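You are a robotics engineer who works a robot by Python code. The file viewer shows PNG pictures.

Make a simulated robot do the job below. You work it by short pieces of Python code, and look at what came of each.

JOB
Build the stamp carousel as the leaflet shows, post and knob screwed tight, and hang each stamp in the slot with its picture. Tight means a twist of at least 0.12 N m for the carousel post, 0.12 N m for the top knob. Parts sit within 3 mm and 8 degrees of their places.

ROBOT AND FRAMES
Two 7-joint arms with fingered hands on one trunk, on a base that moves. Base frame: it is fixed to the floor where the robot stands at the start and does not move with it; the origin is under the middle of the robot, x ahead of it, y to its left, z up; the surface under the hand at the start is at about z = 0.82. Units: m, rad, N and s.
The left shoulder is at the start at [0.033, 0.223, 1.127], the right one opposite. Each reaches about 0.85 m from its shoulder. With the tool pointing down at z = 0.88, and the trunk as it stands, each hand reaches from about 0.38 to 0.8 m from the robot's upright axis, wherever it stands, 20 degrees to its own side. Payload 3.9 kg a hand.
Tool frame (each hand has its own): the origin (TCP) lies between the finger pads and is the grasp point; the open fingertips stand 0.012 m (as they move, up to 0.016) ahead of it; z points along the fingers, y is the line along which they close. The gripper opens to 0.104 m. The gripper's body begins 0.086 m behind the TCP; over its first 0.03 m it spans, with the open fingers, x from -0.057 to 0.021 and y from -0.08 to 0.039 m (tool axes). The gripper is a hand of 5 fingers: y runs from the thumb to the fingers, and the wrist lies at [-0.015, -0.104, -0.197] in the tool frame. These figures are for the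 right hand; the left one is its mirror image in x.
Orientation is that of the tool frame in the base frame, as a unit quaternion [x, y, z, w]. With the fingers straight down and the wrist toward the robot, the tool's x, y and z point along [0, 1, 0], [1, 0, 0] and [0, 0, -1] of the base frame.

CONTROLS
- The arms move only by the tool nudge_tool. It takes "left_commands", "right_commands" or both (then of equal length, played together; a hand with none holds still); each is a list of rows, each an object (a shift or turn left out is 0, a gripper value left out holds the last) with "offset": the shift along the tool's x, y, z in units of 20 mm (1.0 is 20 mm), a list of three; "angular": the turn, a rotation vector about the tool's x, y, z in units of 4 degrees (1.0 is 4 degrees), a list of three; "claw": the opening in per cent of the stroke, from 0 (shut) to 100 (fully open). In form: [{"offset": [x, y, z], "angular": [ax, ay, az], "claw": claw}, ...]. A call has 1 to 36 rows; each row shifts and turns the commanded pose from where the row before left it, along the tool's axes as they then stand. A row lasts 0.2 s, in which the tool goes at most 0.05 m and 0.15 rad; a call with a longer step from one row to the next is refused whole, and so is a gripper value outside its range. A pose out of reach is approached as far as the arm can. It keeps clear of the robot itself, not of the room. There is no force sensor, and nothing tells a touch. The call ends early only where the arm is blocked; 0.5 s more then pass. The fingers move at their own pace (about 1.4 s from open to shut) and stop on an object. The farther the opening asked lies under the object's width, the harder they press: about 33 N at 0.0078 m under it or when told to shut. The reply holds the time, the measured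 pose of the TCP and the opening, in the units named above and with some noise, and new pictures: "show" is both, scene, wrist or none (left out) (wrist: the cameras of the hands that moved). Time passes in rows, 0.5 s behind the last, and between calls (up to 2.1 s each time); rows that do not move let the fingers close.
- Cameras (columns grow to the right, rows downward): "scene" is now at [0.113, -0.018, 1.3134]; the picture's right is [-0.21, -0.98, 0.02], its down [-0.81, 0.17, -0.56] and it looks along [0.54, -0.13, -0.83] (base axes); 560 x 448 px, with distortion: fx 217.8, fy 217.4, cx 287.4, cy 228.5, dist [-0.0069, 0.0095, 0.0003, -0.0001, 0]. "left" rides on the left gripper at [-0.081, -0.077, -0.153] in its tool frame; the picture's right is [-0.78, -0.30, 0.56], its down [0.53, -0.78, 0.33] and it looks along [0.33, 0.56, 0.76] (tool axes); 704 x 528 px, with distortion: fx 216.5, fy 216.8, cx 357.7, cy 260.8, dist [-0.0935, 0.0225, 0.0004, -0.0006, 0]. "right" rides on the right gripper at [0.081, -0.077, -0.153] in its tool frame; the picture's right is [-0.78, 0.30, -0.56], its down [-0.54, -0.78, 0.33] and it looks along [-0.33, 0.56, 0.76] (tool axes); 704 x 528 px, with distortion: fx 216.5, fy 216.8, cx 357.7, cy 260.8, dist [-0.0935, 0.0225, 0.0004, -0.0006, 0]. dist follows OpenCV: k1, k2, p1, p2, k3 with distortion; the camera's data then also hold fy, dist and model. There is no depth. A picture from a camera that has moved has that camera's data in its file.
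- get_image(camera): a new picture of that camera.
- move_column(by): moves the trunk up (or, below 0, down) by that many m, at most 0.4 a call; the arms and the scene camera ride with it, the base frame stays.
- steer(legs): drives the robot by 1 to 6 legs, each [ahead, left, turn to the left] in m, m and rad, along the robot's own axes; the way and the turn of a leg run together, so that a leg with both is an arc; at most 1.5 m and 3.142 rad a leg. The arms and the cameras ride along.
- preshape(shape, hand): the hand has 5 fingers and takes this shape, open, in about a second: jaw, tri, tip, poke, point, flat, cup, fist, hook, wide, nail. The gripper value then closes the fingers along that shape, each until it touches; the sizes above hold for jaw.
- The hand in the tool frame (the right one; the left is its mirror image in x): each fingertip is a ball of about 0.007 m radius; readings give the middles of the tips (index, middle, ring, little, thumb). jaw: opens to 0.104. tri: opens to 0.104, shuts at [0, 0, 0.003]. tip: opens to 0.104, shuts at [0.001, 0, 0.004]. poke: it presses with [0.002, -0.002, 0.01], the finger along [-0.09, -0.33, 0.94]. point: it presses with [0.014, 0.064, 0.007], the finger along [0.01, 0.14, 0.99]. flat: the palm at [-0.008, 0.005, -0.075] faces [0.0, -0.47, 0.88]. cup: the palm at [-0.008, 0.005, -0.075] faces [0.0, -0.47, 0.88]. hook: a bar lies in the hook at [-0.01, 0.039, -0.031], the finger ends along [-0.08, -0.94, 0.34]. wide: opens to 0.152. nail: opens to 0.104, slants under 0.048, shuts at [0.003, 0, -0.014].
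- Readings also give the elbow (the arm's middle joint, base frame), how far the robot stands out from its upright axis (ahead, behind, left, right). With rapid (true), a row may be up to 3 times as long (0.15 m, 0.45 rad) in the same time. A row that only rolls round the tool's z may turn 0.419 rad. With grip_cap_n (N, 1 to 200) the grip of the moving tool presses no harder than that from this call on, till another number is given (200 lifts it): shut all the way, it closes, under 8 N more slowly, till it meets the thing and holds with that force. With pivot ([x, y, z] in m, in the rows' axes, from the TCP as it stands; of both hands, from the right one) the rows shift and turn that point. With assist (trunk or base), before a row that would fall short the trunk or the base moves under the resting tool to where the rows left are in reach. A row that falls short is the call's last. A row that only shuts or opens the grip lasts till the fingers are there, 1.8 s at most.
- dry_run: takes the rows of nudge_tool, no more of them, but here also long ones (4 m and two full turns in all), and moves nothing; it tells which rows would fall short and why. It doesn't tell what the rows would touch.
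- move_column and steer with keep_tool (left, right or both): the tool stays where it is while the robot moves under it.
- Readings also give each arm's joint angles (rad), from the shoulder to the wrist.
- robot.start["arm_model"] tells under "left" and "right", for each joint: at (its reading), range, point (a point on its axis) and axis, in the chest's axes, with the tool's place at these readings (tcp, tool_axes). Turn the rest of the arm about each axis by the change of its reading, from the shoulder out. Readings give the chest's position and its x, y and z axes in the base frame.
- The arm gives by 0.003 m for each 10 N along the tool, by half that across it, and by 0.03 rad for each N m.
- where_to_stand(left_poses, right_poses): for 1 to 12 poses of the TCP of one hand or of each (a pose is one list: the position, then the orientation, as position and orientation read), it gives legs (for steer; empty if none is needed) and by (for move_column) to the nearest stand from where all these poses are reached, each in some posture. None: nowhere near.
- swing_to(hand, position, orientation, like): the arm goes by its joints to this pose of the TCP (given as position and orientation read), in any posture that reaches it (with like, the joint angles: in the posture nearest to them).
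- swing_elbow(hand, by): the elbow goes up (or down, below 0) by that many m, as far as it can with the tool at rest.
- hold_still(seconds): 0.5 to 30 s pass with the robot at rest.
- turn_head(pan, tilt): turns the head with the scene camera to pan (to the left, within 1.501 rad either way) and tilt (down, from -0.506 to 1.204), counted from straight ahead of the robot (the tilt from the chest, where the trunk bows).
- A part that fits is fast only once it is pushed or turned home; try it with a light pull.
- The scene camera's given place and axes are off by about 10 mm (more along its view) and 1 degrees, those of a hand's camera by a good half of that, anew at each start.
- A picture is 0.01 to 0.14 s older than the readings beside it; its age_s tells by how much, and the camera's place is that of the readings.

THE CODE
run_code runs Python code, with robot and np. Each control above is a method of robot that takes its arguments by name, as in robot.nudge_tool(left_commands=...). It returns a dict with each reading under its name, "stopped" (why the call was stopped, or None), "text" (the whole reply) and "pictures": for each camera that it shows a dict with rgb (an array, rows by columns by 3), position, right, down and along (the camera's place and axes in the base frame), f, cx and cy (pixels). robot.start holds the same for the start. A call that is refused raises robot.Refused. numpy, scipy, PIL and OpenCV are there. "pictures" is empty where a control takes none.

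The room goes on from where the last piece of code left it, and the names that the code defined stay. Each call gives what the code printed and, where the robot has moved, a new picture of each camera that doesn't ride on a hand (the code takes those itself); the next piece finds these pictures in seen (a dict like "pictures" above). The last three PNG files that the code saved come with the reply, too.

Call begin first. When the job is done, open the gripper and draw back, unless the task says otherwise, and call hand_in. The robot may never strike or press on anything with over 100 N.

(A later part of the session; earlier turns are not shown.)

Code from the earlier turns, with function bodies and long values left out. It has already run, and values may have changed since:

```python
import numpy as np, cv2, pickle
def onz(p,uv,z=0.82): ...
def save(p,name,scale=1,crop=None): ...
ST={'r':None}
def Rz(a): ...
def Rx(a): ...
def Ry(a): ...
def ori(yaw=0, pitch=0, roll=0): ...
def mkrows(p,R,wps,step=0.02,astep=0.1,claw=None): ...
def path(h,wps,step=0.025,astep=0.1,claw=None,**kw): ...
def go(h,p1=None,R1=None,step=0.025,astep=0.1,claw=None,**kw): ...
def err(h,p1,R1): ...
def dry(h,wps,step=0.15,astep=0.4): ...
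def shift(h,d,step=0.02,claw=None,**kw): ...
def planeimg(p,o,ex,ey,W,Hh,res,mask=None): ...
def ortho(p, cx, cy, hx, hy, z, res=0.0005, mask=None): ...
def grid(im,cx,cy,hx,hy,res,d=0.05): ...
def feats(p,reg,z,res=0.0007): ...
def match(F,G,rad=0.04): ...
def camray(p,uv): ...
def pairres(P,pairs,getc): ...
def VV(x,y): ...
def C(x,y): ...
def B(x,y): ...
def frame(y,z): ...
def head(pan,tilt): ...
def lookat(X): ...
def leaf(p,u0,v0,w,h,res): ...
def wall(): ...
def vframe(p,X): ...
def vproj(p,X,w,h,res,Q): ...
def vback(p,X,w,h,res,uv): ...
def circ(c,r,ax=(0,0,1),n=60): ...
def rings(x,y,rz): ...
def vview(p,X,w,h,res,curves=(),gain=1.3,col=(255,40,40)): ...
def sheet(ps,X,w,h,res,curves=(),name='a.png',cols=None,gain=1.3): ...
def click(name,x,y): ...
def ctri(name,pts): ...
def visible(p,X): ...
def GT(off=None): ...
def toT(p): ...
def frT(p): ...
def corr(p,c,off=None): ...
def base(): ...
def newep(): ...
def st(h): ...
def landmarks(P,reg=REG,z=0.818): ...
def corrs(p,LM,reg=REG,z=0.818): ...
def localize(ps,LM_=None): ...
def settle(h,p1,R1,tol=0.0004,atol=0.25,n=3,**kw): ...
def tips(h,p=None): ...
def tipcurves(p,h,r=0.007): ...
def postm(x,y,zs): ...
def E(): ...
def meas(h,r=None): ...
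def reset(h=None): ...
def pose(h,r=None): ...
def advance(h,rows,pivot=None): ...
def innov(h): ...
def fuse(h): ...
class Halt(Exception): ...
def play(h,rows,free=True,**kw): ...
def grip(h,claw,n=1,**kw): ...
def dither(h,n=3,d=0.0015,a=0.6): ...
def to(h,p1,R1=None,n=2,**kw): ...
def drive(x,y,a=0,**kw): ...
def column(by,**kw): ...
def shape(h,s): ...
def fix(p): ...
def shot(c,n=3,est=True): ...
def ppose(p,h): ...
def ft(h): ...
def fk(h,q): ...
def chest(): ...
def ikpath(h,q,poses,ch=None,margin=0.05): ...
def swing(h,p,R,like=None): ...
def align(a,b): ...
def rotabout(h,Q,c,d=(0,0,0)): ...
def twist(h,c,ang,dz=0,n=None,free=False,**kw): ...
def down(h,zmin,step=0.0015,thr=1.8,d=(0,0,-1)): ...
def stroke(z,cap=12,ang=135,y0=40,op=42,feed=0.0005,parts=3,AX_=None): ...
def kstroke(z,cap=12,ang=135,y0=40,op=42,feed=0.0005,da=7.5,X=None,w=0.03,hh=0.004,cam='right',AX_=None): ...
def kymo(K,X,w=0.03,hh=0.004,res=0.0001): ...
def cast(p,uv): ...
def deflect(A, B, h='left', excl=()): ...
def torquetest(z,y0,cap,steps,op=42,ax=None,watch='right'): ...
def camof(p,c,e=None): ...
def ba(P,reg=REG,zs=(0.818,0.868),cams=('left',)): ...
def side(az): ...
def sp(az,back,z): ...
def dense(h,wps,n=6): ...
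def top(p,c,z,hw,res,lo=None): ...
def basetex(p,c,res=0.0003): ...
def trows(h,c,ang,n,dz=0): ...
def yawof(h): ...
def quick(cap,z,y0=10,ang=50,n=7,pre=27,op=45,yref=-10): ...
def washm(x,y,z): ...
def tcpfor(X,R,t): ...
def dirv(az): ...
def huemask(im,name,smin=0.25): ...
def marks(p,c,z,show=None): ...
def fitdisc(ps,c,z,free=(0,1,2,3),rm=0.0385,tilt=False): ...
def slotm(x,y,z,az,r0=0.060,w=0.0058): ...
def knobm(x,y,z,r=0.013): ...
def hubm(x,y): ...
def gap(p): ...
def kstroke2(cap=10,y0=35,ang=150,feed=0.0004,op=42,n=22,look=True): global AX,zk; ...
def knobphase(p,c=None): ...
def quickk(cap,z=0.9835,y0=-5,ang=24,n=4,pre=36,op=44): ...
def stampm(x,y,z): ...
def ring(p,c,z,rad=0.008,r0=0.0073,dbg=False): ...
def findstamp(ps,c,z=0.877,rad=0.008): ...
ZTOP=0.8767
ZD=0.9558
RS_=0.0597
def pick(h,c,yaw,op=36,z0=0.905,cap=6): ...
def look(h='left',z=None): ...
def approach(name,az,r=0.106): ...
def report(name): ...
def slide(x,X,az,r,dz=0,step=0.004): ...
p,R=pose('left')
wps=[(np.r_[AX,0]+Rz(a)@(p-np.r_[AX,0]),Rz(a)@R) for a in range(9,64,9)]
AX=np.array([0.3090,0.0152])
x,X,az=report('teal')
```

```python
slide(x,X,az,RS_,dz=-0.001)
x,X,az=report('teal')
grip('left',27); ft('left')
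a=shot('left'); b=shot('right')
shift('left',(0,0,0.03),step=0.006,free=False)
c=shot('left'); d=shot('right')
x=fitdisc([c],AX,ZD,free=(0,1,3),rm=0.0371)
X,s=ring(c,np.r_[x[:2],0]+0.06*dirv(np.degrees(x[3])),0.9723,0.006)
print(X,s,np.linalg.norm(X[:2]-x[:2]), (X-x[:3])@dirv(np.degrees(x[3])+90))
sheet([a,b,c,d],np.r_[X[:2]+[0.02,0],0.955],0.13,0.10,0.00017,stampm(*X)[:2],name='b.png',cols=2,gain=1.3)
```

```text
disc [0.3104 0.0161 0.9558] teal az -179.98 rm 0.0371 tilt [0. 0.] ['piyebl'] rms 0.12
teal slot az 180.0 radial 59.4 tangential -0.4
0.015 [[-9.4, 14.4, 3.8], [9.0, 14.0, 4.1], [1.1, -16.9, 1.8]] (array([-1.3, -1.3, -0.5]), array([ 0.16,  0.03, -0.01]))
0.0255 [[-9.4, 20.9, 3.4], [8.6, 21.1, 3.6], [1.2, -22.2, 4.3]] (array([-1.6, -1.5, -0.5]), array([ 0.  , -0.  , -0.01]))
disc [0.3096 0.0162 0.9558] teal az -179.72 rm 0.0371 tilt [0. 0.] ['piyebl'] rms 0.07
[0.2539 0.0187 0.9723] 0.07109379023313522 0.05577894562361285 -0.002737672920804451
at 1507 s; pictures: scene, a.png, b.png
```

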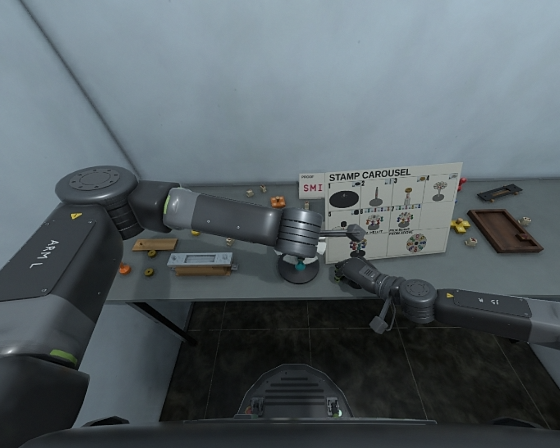

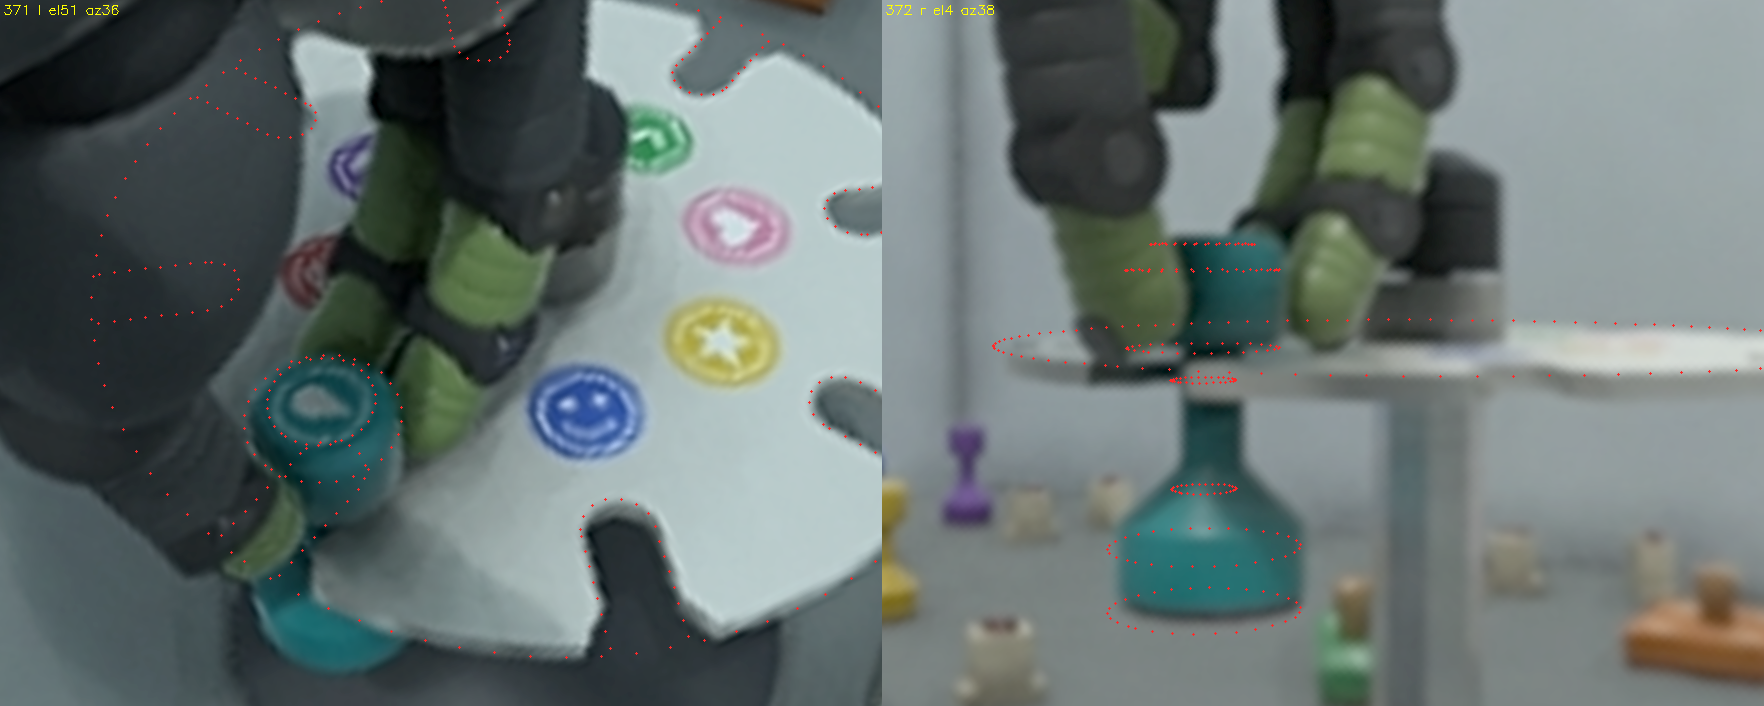

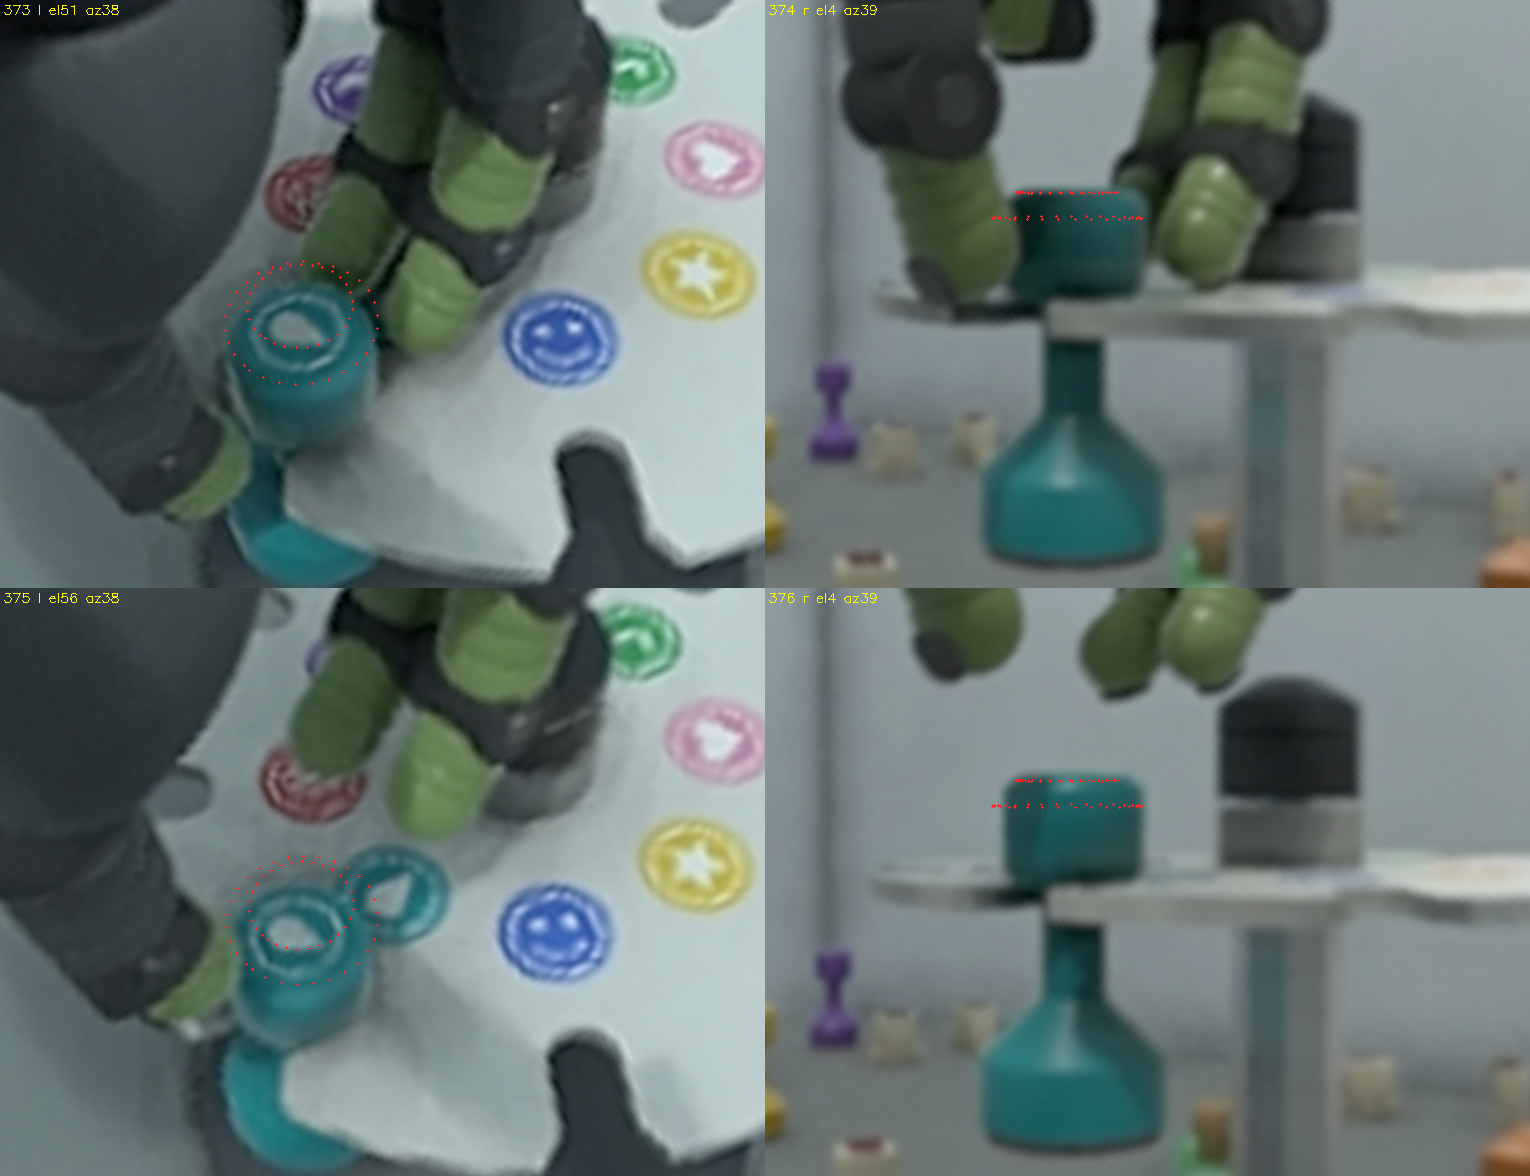

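```python
p,R=pose('left'); go('left',[p[0],p[1],1.05],R,step=0.012)
go('left',(0.27,0.10,1.05),ori(-20),step=0.02); a=shot('left')
go('left',(0.17,0.20,1.05),ori(-45),step=0.025); b=shot('left')
x=fitdisc([a],AX,ZD,free=(0,1,3),rm=0.0371)
P=np.r_[x[:2],0.9723]+0.06*dirv(np.degrees(x[3]))
print(ring(a,P,0.9723,0.003),P)
sheet([a,b],np.r_[x[:2],0.955],0.19,0.16,0.00022,slotm(*x[:3],np.degrees(x[3]))+stampm(*P)[:2],name='a.png',gain=1.2)
go('right',(0.20,-0.15,0.90),ori(45,25),step=0.015)
go('right',(0.15,-0.20,1.02),ori(45,25),step=0.02)
st('left'); st('right'); print(ST['r']['stands out'], base())
```

```text
disc [0.3089 0.0139 0.9558] teal az -179.50 rm 0.0371 tilt [0. 0.] ['repuorpiyebl'] rms 0.14
(array([0.2481, 0.0133, 0.9723]), 0.17321300506591797) [0.2489 0.0134 0.9723]
left p [0.1702 0.1999 1.0505] y [ 0.7058 -0.7084 -0.0005] z [ 0.0012  0.0019 -1.    ] w 0.026 
  q [1.517, 1.251, -1.524, 2.468, 1.25, -1.005, 0.518] elbow [-0.0154  0.5623  1.2458]
right p [ 0.1498 -0.1997  1.0199] y [0.6409 0.6409 0.4226] z [ 0.2988  0.2988 -0.9063] w 0.0 
  q [0.677, 1.777, -1.232, 2.466, 0.668, -0.026, 0.564] elbow [-0.1663 -0.5154  1.2937]
[0.379, 0.323, 0.589, 0.618] [-0.1505  0.0357 -0.0935]
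at 1515 s; pictures: scene, a.png
```

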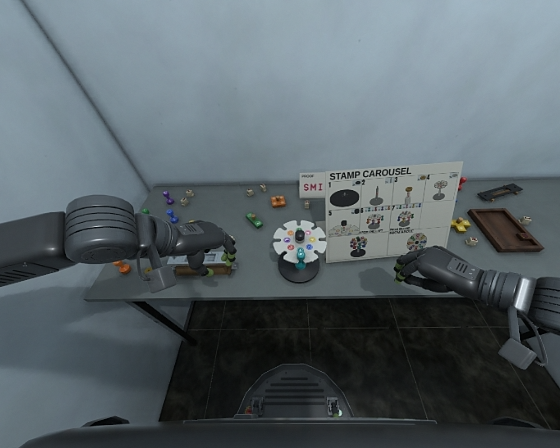

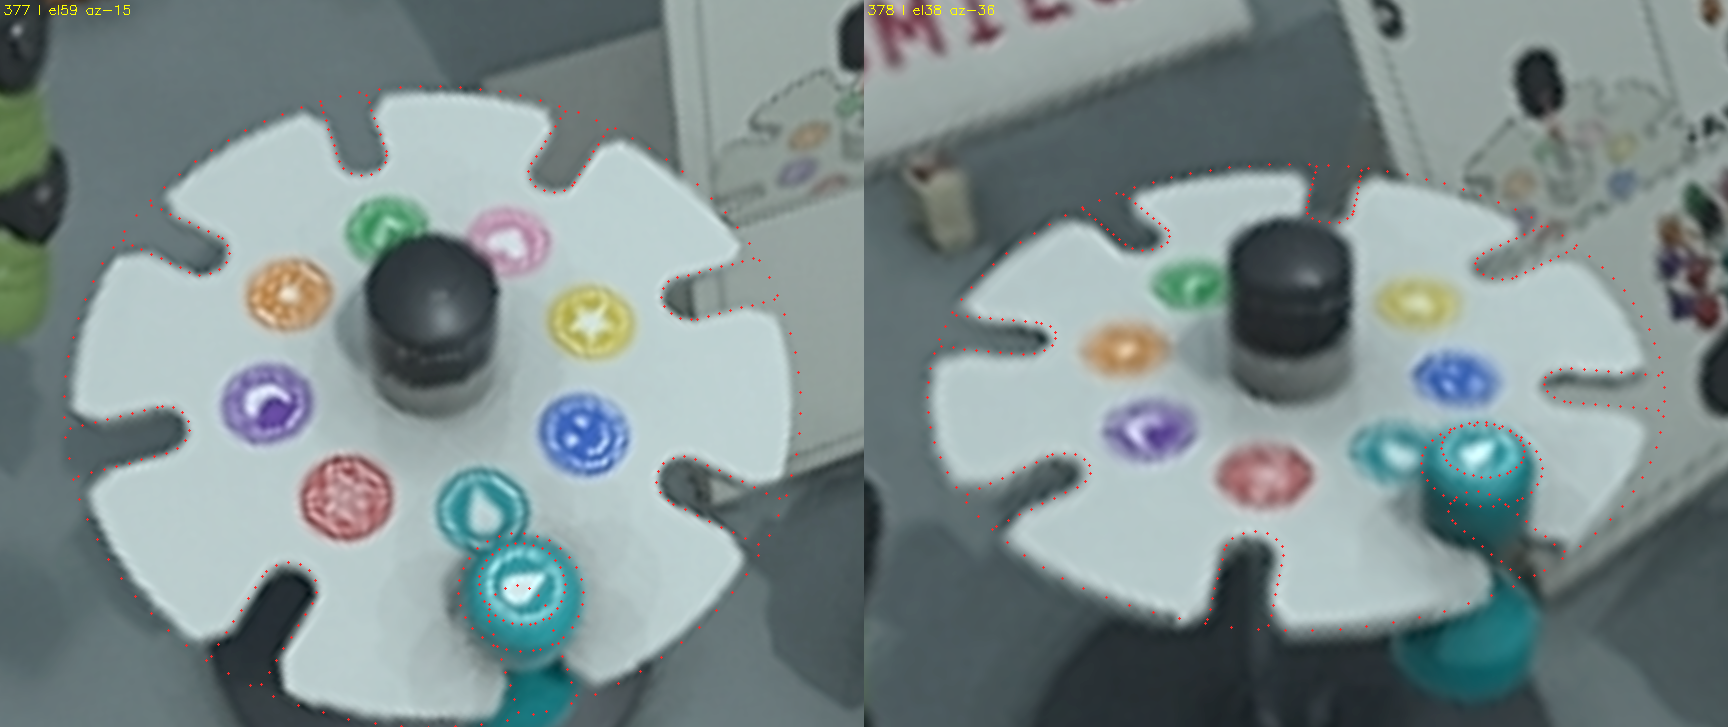

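```python
drive(-0.15,-0.55,0); print(base())
lookat((0.62,-0.68,0.85)); s=shot('scene'); r=shot('right'); l=shot('left')
save(cv2.resize(s['rgb'],None,fx=2.5,fy=2.5,interpolation=cv2.INTER_CUBIC),'a.png')
save(np.hstack([l['rgb'],r['rgb']]),'b.png')
st('left'); st('right'); print(ST['r']['stands out'])
```

```text
base [-0.1523 -0.5521 -0.5519] out [0.379, 0.323, 0.589, 0.618]
[-0.1523 -0.5521 -0.5519]
left p [ 0.1686 -0.3878  1.0515] y [ 0.7032 -0.711  -0.0026] z [ 0.003   0.0066 -1.    ] w 0.026 
  q [1.517, 1.251, -1.524, 2.468, 1.25, -1.005, 0.518] elbow [-0.0144 -0.0272  1.2463]
right p [ 0.1484 -0.7882  1.0198] y [0.6417 0.6384 0.425 ] z [ 0.3037  0.2974 -0.9052] w 0.0 
  q [0.677, 1.778, -1.232, 2.466, 0.668, -0.026, 0.565] elbow [-0.1696 -1.1043  1.2934]
[0.379, 0.323, 0.589, 0.618]
at 1520 s; pictures: scene, a.png, b.png
```

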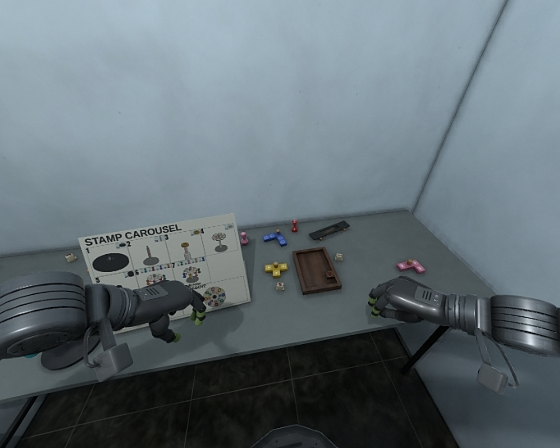

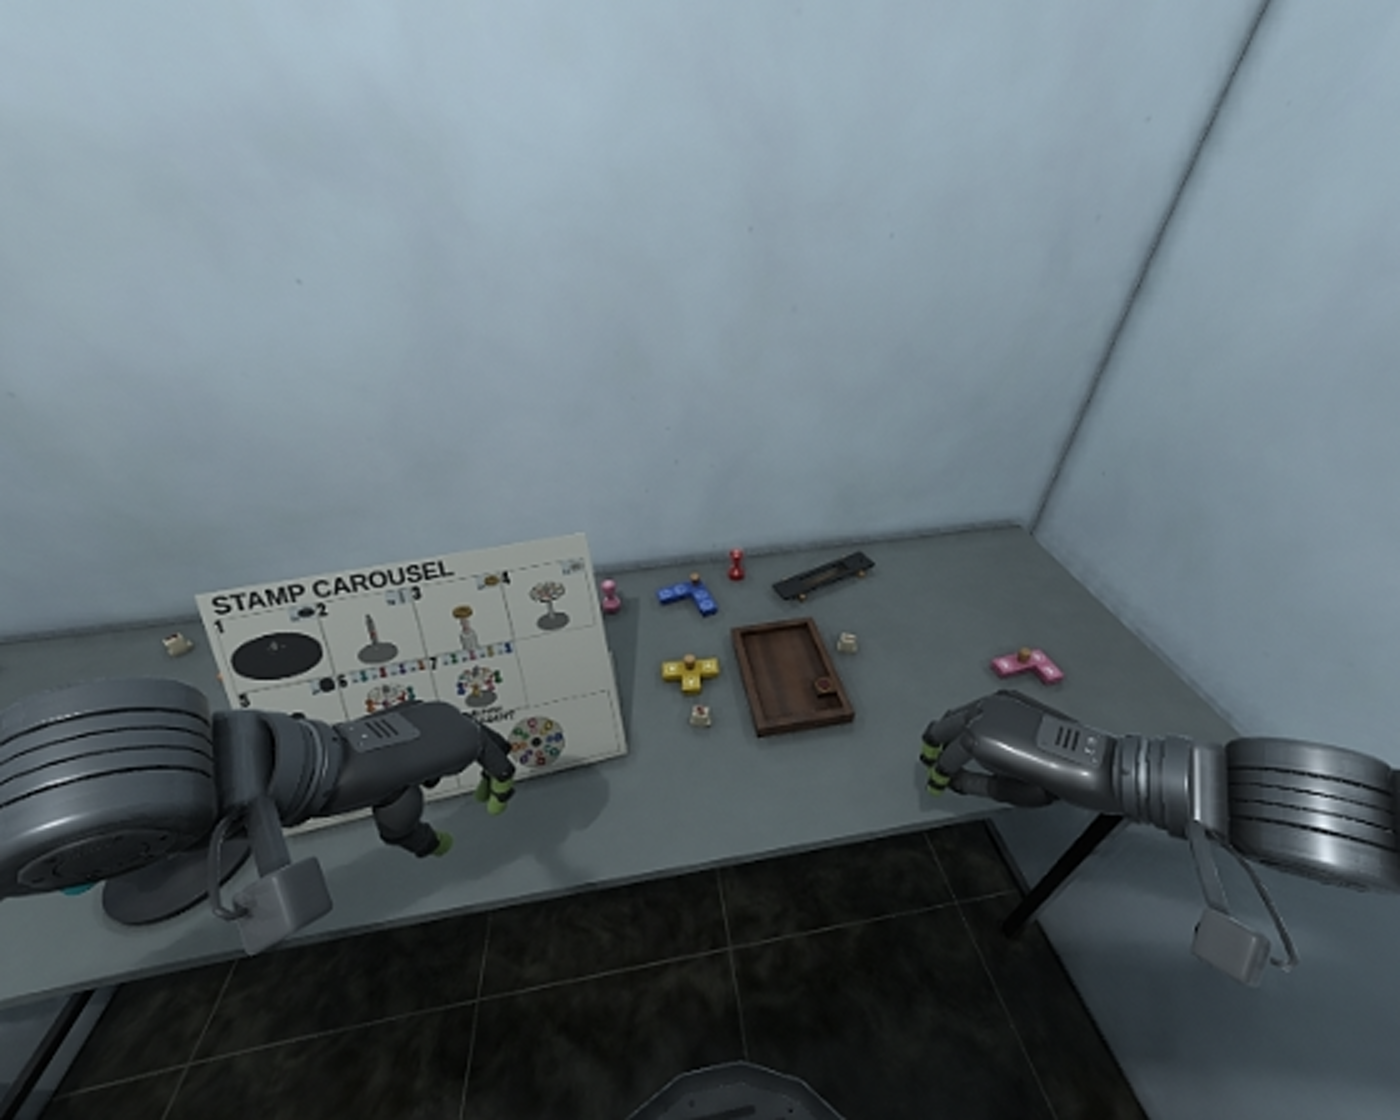

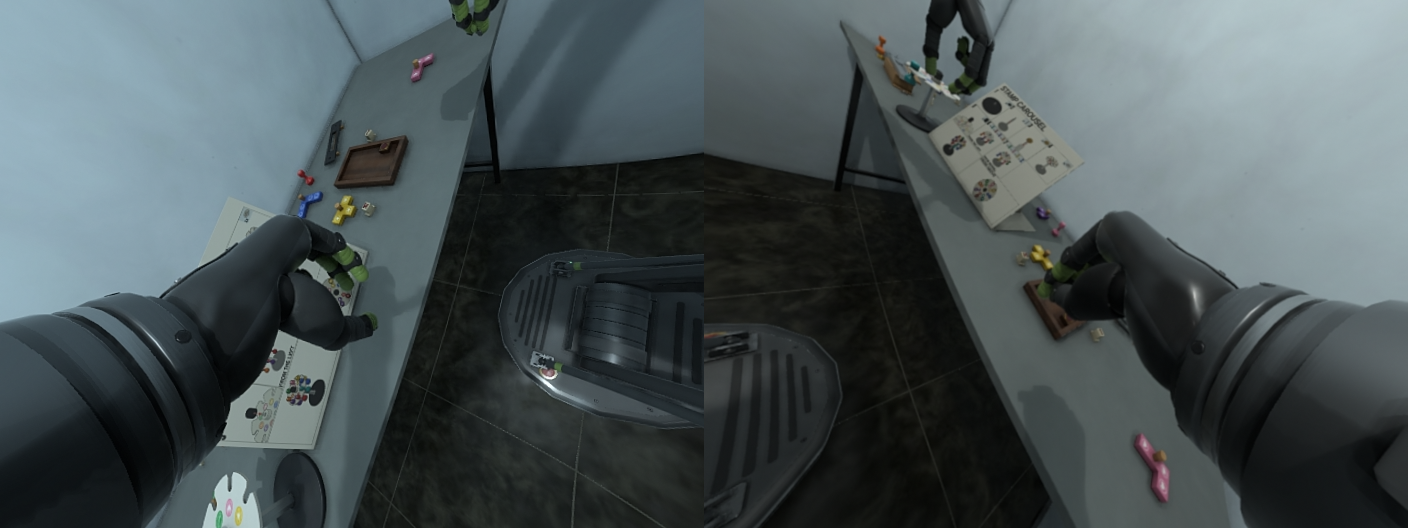

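```python
import inspect
print(s.keys())
print('red base',onz(s,(736/2.5,572/2.5),0.825),'pink',onz(s,(610/2.5,603/2.5),0.825))
print('wall foot',[onz(s,(u/2.5,v/2.5),0.8195).round(3) for u,v in [(600,573),(800,553),(1015,526)]])
head(0,1.2); s2=shot('scene')
save(cv2.resize(s2['rgb'],None,fx=2,fy=2,interpolation=cv2.INTER_CUBIC),'a.png')
for v in range(200,448,20): print(v,onz(s2,(280,v),0.82).round(3))
```

```text
dict_keys(['position', 'right', 'down', 'along', 'f', 'cx', 'cy', 'fy', 'dist', 'model', 'age_s', 'rgb', 'cam', 'raw', 'rd', 'hands', 'id', 'ep'])
red base [ 0.6926 -0.7106  0.825 ] pink [ 0.6494 -0.478   0.825 ]
wall foot [array([ 0.743, -0.46 ,  0.82 ]), array([ 0.733, -0.846,  0.82 ]), array([ 0.74 , -1.306,  0.82 ])]
200 [ 0.232 -0.512  0.82 ]
220 [ 0.162 -0.513  0.82 ]
240 [ 0.098 -0.513  0.82 ]
260 [ 0.038 -0.513  0.82 ]
280 [-0.019 -0.514  0.82 ]
300 [-0.072 -0.514  0.82 ]
320 [-0.121 -0.514  0.82 ]
340 [-0.168 -0.515  0.82 ]
360 [-0.212 -0.515  0.82 ]
380 [-0.254 -0.515  0.82 ]
400 [-0.293 -0.515  0.82 ]
420 [-0.33  -0.516  0.82 ]
440 [-0.365 -0.516  0.82 ]
at 1522 s; pictures: scene, a.png
```

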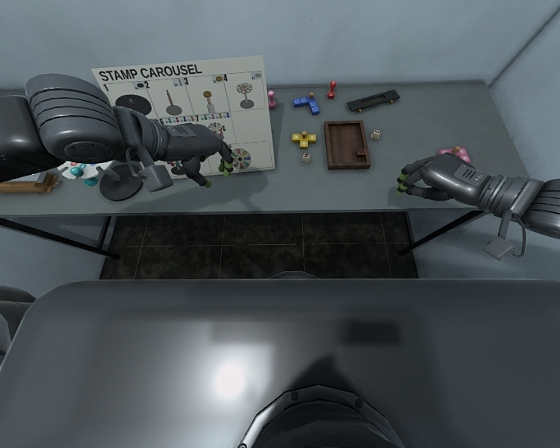

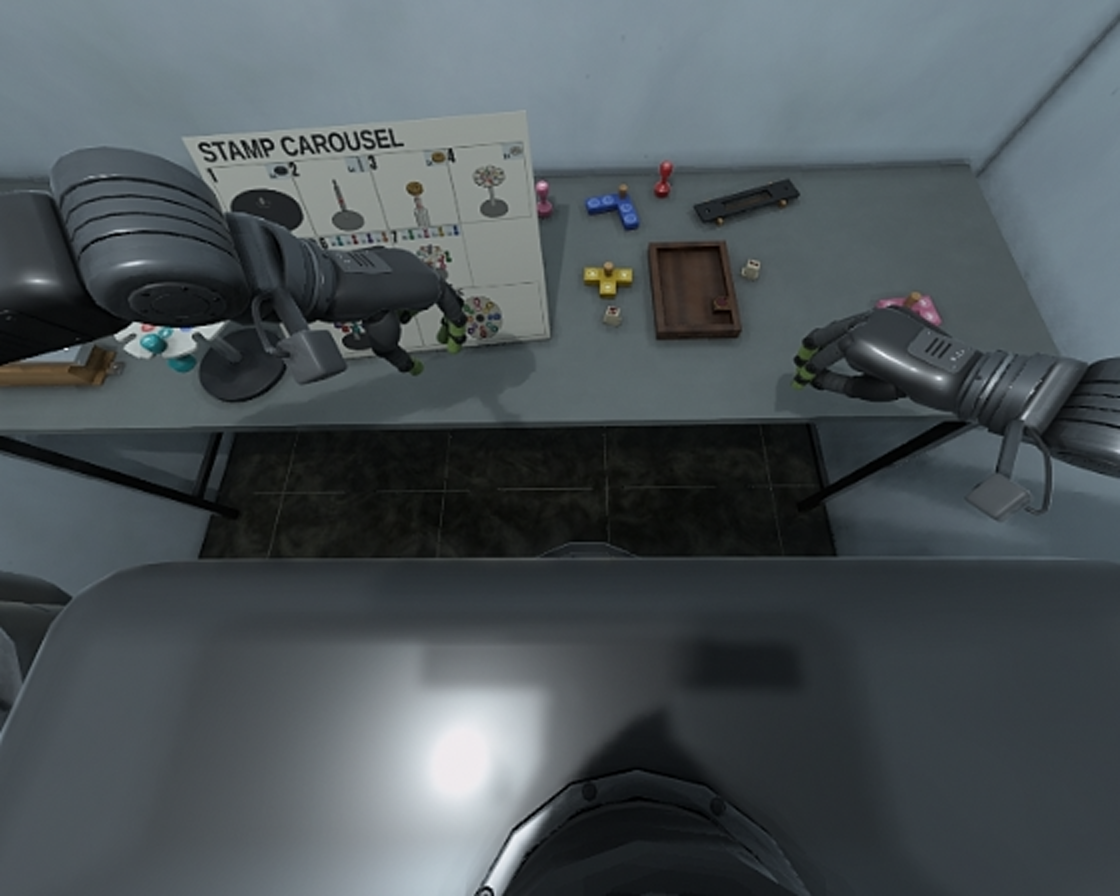

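```python
go('left',(0.12,-0.30,1.14),ori(-45),step=0.025)
shape('right','tri'); go('right',(0.20,-0.76,1.02),ori(15),step=0.025,claw=36)
drive(0.0,-0.55,0)
print(dry('right',[((0.55,-0.72,0.98),ori(10)),((0.69,-0.715,0.95),ori(10)),((0.69,-0.715,0.872),ori(10))]))
go('right',(0.55,-0.74,0.98),ori(10),step=0.025); r1=shot('right')
lookat((0.62,-0.62,0.85)); s=shot('scene')
save(cv2.resize(r1['rgb'],None,fx=2,fy=2,interpolation=cv2.INTER_CUBIC),'a.png'); st('right'); st('left')
```

```text
large innovation right (array([-34.5, -21. ,  -1.7]), array([  9.32, -15.34,  20.82]))
base [-0.0009 -0.5529  0.0784] out [0.37, 0.323, 0.619, 0.62]
every row is in reach
right fingertips at the last pose, as now bent (base frame): [[0.438, -0.899, 0.867], [0.435, -0.917, 0.867], [0.399, -0.927, 0.927], [0.397, -0.938, 0.933], [0.384, -0.899, 0.868]]
large innovation right (array([ 3.5, -1.7, -1.6]), array([ 0.16,  0.04, -0.04]))
right p [ 0.55 -0.74  0.98] y [ 0.9848  0.1736 -0.    ] z [-0.  0. -1.] w 0.0374 
  q [1.103, 0.768, -1.157, 1.7, 0.834, -1.182, 0.733] elbow [ 0.2372 -0.9874  1.1476]
left p [ 0.2705 -0.2962  1.1375] y [ 0.7149 -0.6993  0.0015] z [-0.0006 -0.0028 -1.    ] w 0.026 
  q [1.691, 1.641, -1.309, 2.478, 1.813, -1.164, 0.098] elbow [ 0.0035 -0.0007  1.2573]
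at 1533 s; pictures: scene, a.png
```

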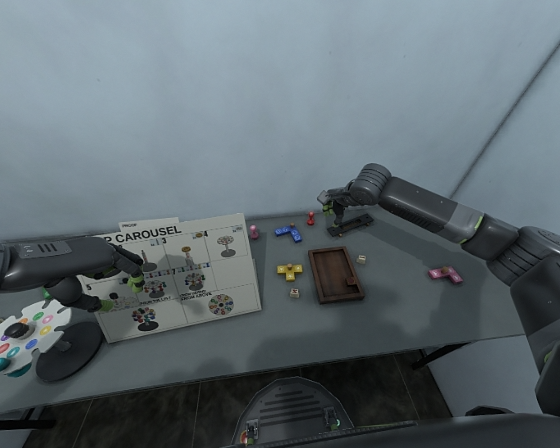

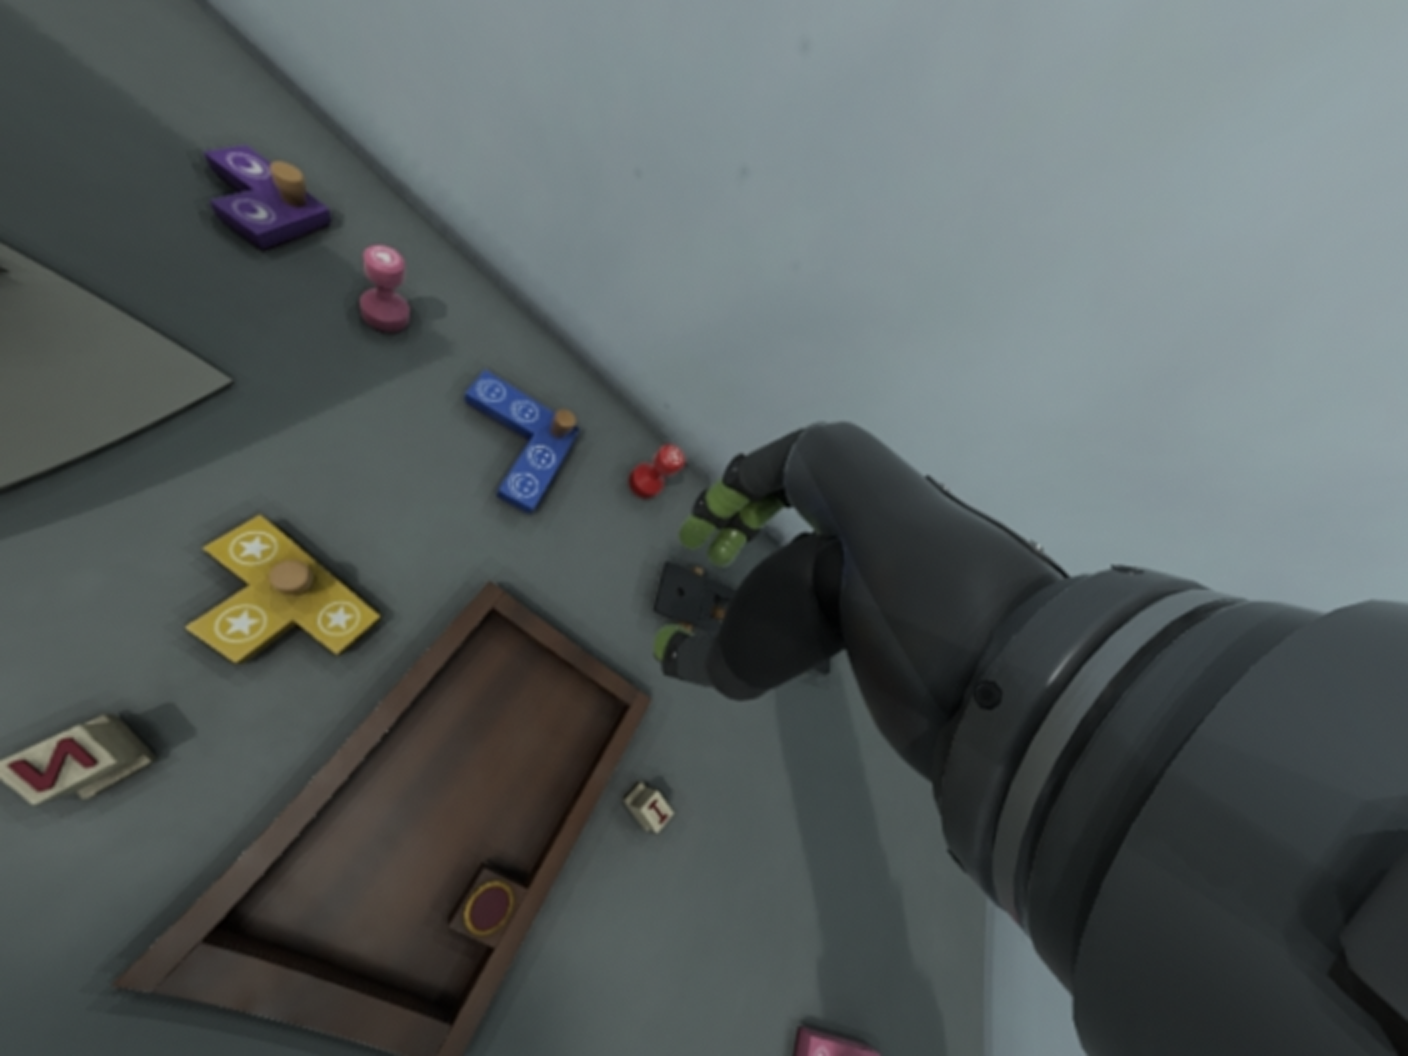

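```python
print('red',onz(r1,(670/2,458/2),ZTOP),onz(r1,(646/2,481/2),0.828))
print('pink',onz(r1,(384/2,257/2),ZTOP),onz(r1,(385/2,311/2),0.828))
print('wall',[onz(r1,(u/2,v/2),0.8195).round(3) for u,v in [(300,100),(500,283),(660,430)]])
print('stand foot',onz(r1,(232/2,381/2),0.8195).round(3))
print('knobs',onz(r1,(565/2,418/2),0.86).round(3),onz(r1,(286/2,172/2),0.86).round(3))
go('right',(0.64,-0.72,0.95),ori(10),step=0.015); r2=shot('right')
X=findstamp([r2],onz(r1,(670/2,458/2),ZTOP)[:2],ZTOP); print(X)
save(cv2.resize(r2['rgb'],None,fx=2,fy=2,interpolation=cv2.INTER_CUBIC),'a.png')
sheet([r1,r2],X-[0,0,0.02],0.1,0.1,0.0002,stampm(*X),name='b.png'); st('right'); ft('right')
```

```text
red [ 0.6853 -0.7069  0.8767] [ 0.6886 -0.7082  0.828 ]
pink [ 0.6454 -0.4787  0.8767] [ 0.6444 -0.4798  0.828 ]
wall [array([ 0.747, -0.295,  0.82 ]), array([ 0.75 , -0.495,  0.82 ]), array([ 0.752, -0.688,  0.82 ])]
stand foot [ 0.542 -0.474  0.82 ]
knobs [ 0.658 -0.629  0.86 ] [ 0.656 -0.393  0.86 ]
rings [([0.6914, -0.7072], 0.083)]
[ 0.6914 -0.7072  0.8767]
right p [ 0.6411 -0.7206  0.9491] y [ 0.9849  0.1732 -0.0002] z [-0.0005  0.0019 -1.    ] w 0.0374 
  q [1.168, 0.517, -1.187, 1.223, 0.869, -1.037, 0.543] elbow [ 0.2856 -0.9189  1.1436]
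0.0374 [[9.1, 25.8, 4.5], [-8.8, 25.2, 4.1], [0.3, -26.5, 3.2]] (array([ 0.3, -0.2, -0.2]), array([ 0.05,  0.01, -0.01]))
at 1536 s; pictures: scene, a.png, b.png
```

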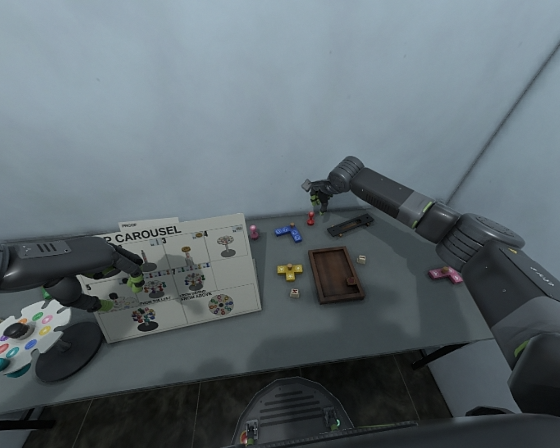

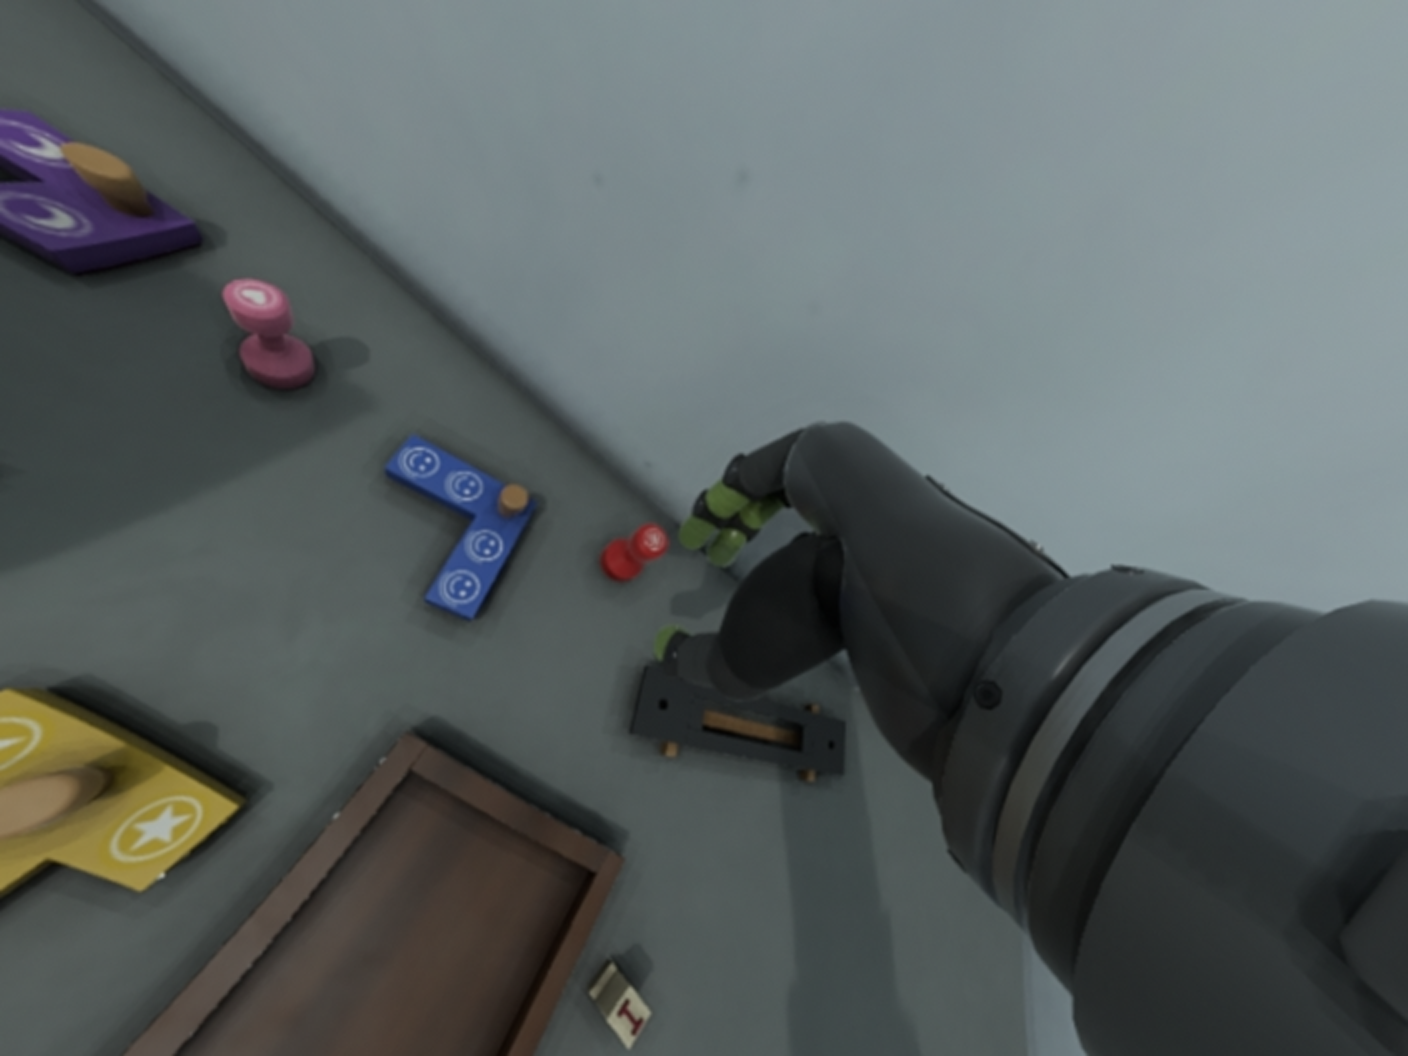

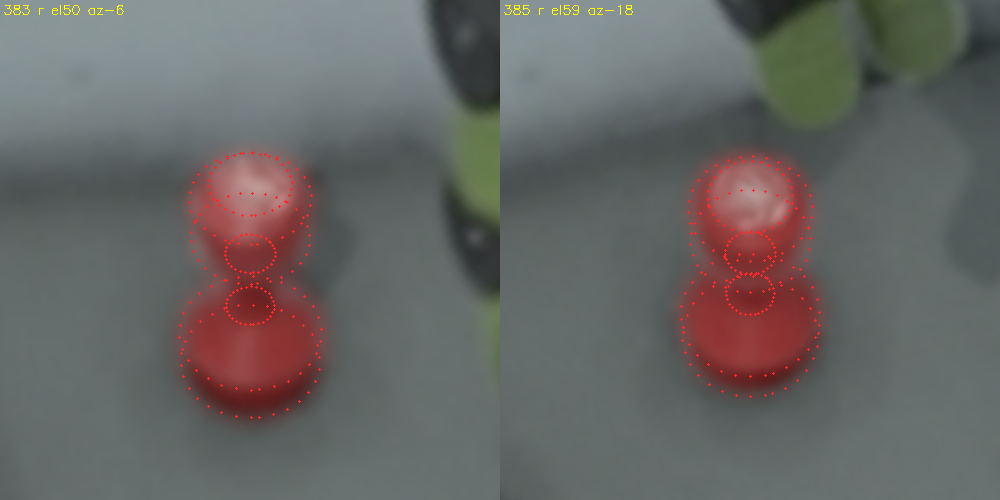

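```python
c=X[:2].copy(); R=ori(3)
go('right',np.r_[c-[0.01,0],0.92],R,step=0.01,claw=31)
to('right',np.r_[c,0.895],R,n=2,step=0.006); print(innov('right'))
a=shot('right'); X=findstamp([a],c,ZTOP,0.005); print(X); ft('right'); s=shot('scene')
p,R_=pose('right')
tips=[p+R_@np.array(t)/1000 for t in [[9,22.5,4.2],[-9,22.5,4.2],[0,-23.5,3]]]
def ball(cam,c,r):
    v=c-cam['position']; v/=np.linalg.norm(v); u=np.cross(v,[0,0,1]); u/=np.linalg.norm(u); w=np.cross(v,u)
    t=np.linspace(0,2*np.pi,30)[:,None]; return c+r*(np.cos(t)*u+np.sin(t)*w)
sheet([a],X,0.12,0.12,0.00015,stampm(*X)[:2]+[ball(a,t,0.007) for t in tips],name='a.png')
save(cv2.resize(a['rgb'],None,fx=2,fy=2,interpolation=cv2.INTER_CUBIC),'b.png')
```

```text
(array([ 0.6, -0.5, -1.4]), array([ 0.38,  0.16, -0.06]))
rings [([0.6928, -0.7073], 0.096)]
[ 0.6928 -0.7073  0.8767]
0.0324 [[8.9, 22.9, 4.8], [-9.1, 23.5, 3.9], [0.1, -23.5, 3.6]] (array([ 0.6, -0.5, -1.4]), array([ 0.38,  0.16, -0.06]))
at 1543 s; pictures: scene, a.png, b.png
```

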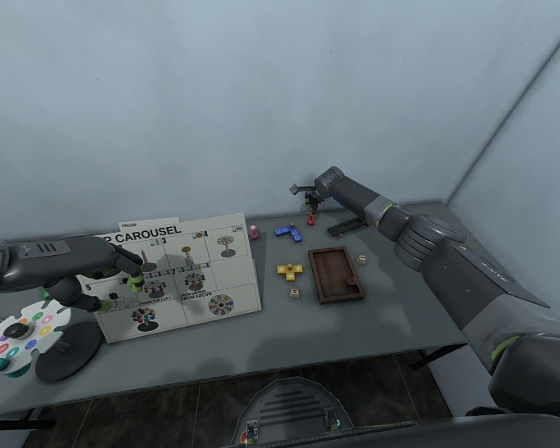

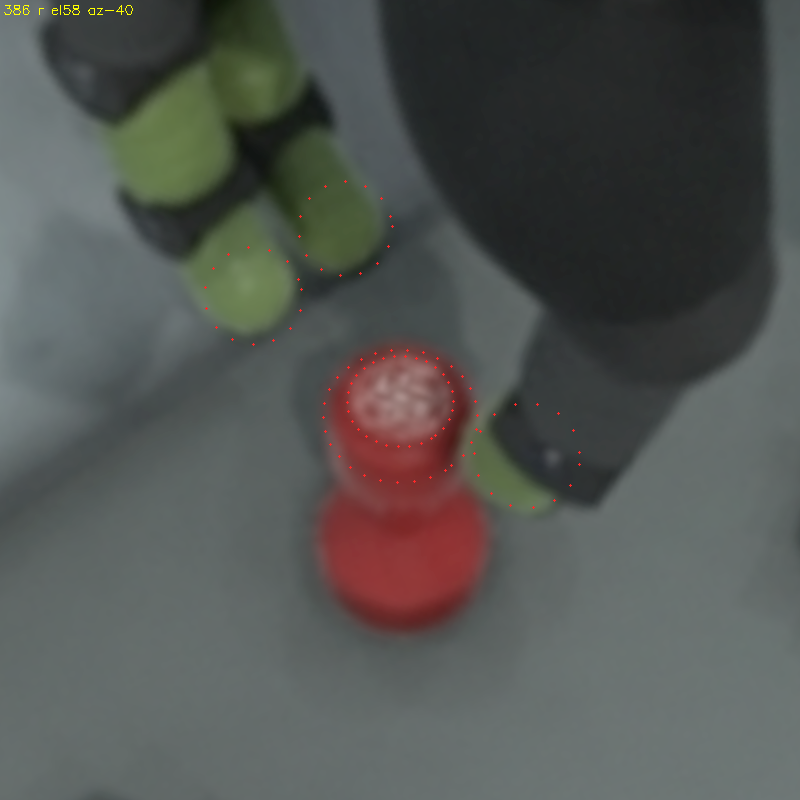

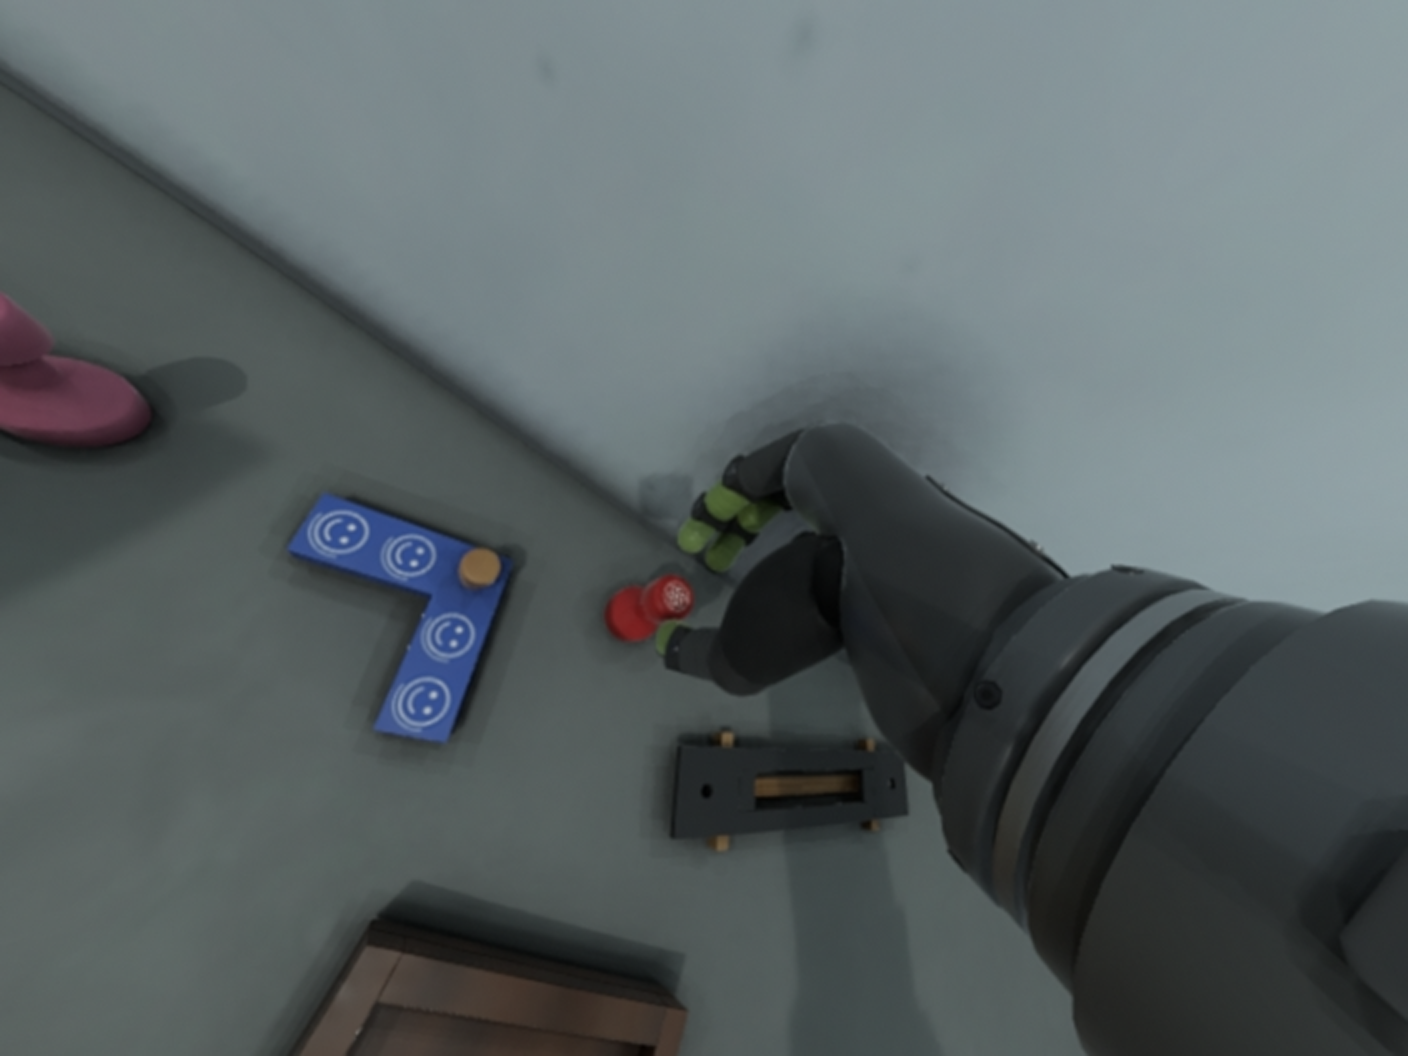

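```python
c=np.array([0.6918,-0.7075])
go('right',np.r_[c,ZTOP-0.005],R,step=0.005,free=False); print(innov('right'))
a=shot('right')
grip('right',0,grip_cap_n=6); ft('right'); zp=pose('right')[0][2]
shift('right',(-0.005,0,0.02),step=0.005); b=shot('right'); ft('right')
p,R_=pose('right'); X,sc=ring(b,p,p[2]+0.005,0.006); print('in hand',(R_.T@(X-p)*1000).round(1),round(sc,3),zp)
sheet([a,b],np.r_[c,0.875],0.08,0.10,0.00016,stampm(*X),gain=1.3,name='c.png')
```

```text
(array([ 0.3, -0.4, -0.4]), array([ 0.38,  0.16, -0.06]))
0.0155 [[9.2, 15.7, 4.6], [-10.1, 15.8, 3.8], [-0.5, -14.7, 3.0]] (array([ 0.1, -0.7, -0.4]), array([ 0.38,  0.16, -0.06]))
0.0154 [[9.2, 15.7, 4.6], [-10.1, 15.8, 3.8], [-0.5, -14.7, 3.0]] (array([-0.2, -0.5,  0.1]), array([ 0.22,  0.13, -0.06]))
in hand [ 0.1  3.8 -5. ] 0.081 0.8717
at 1548 s; pictures: scene, c.png
```

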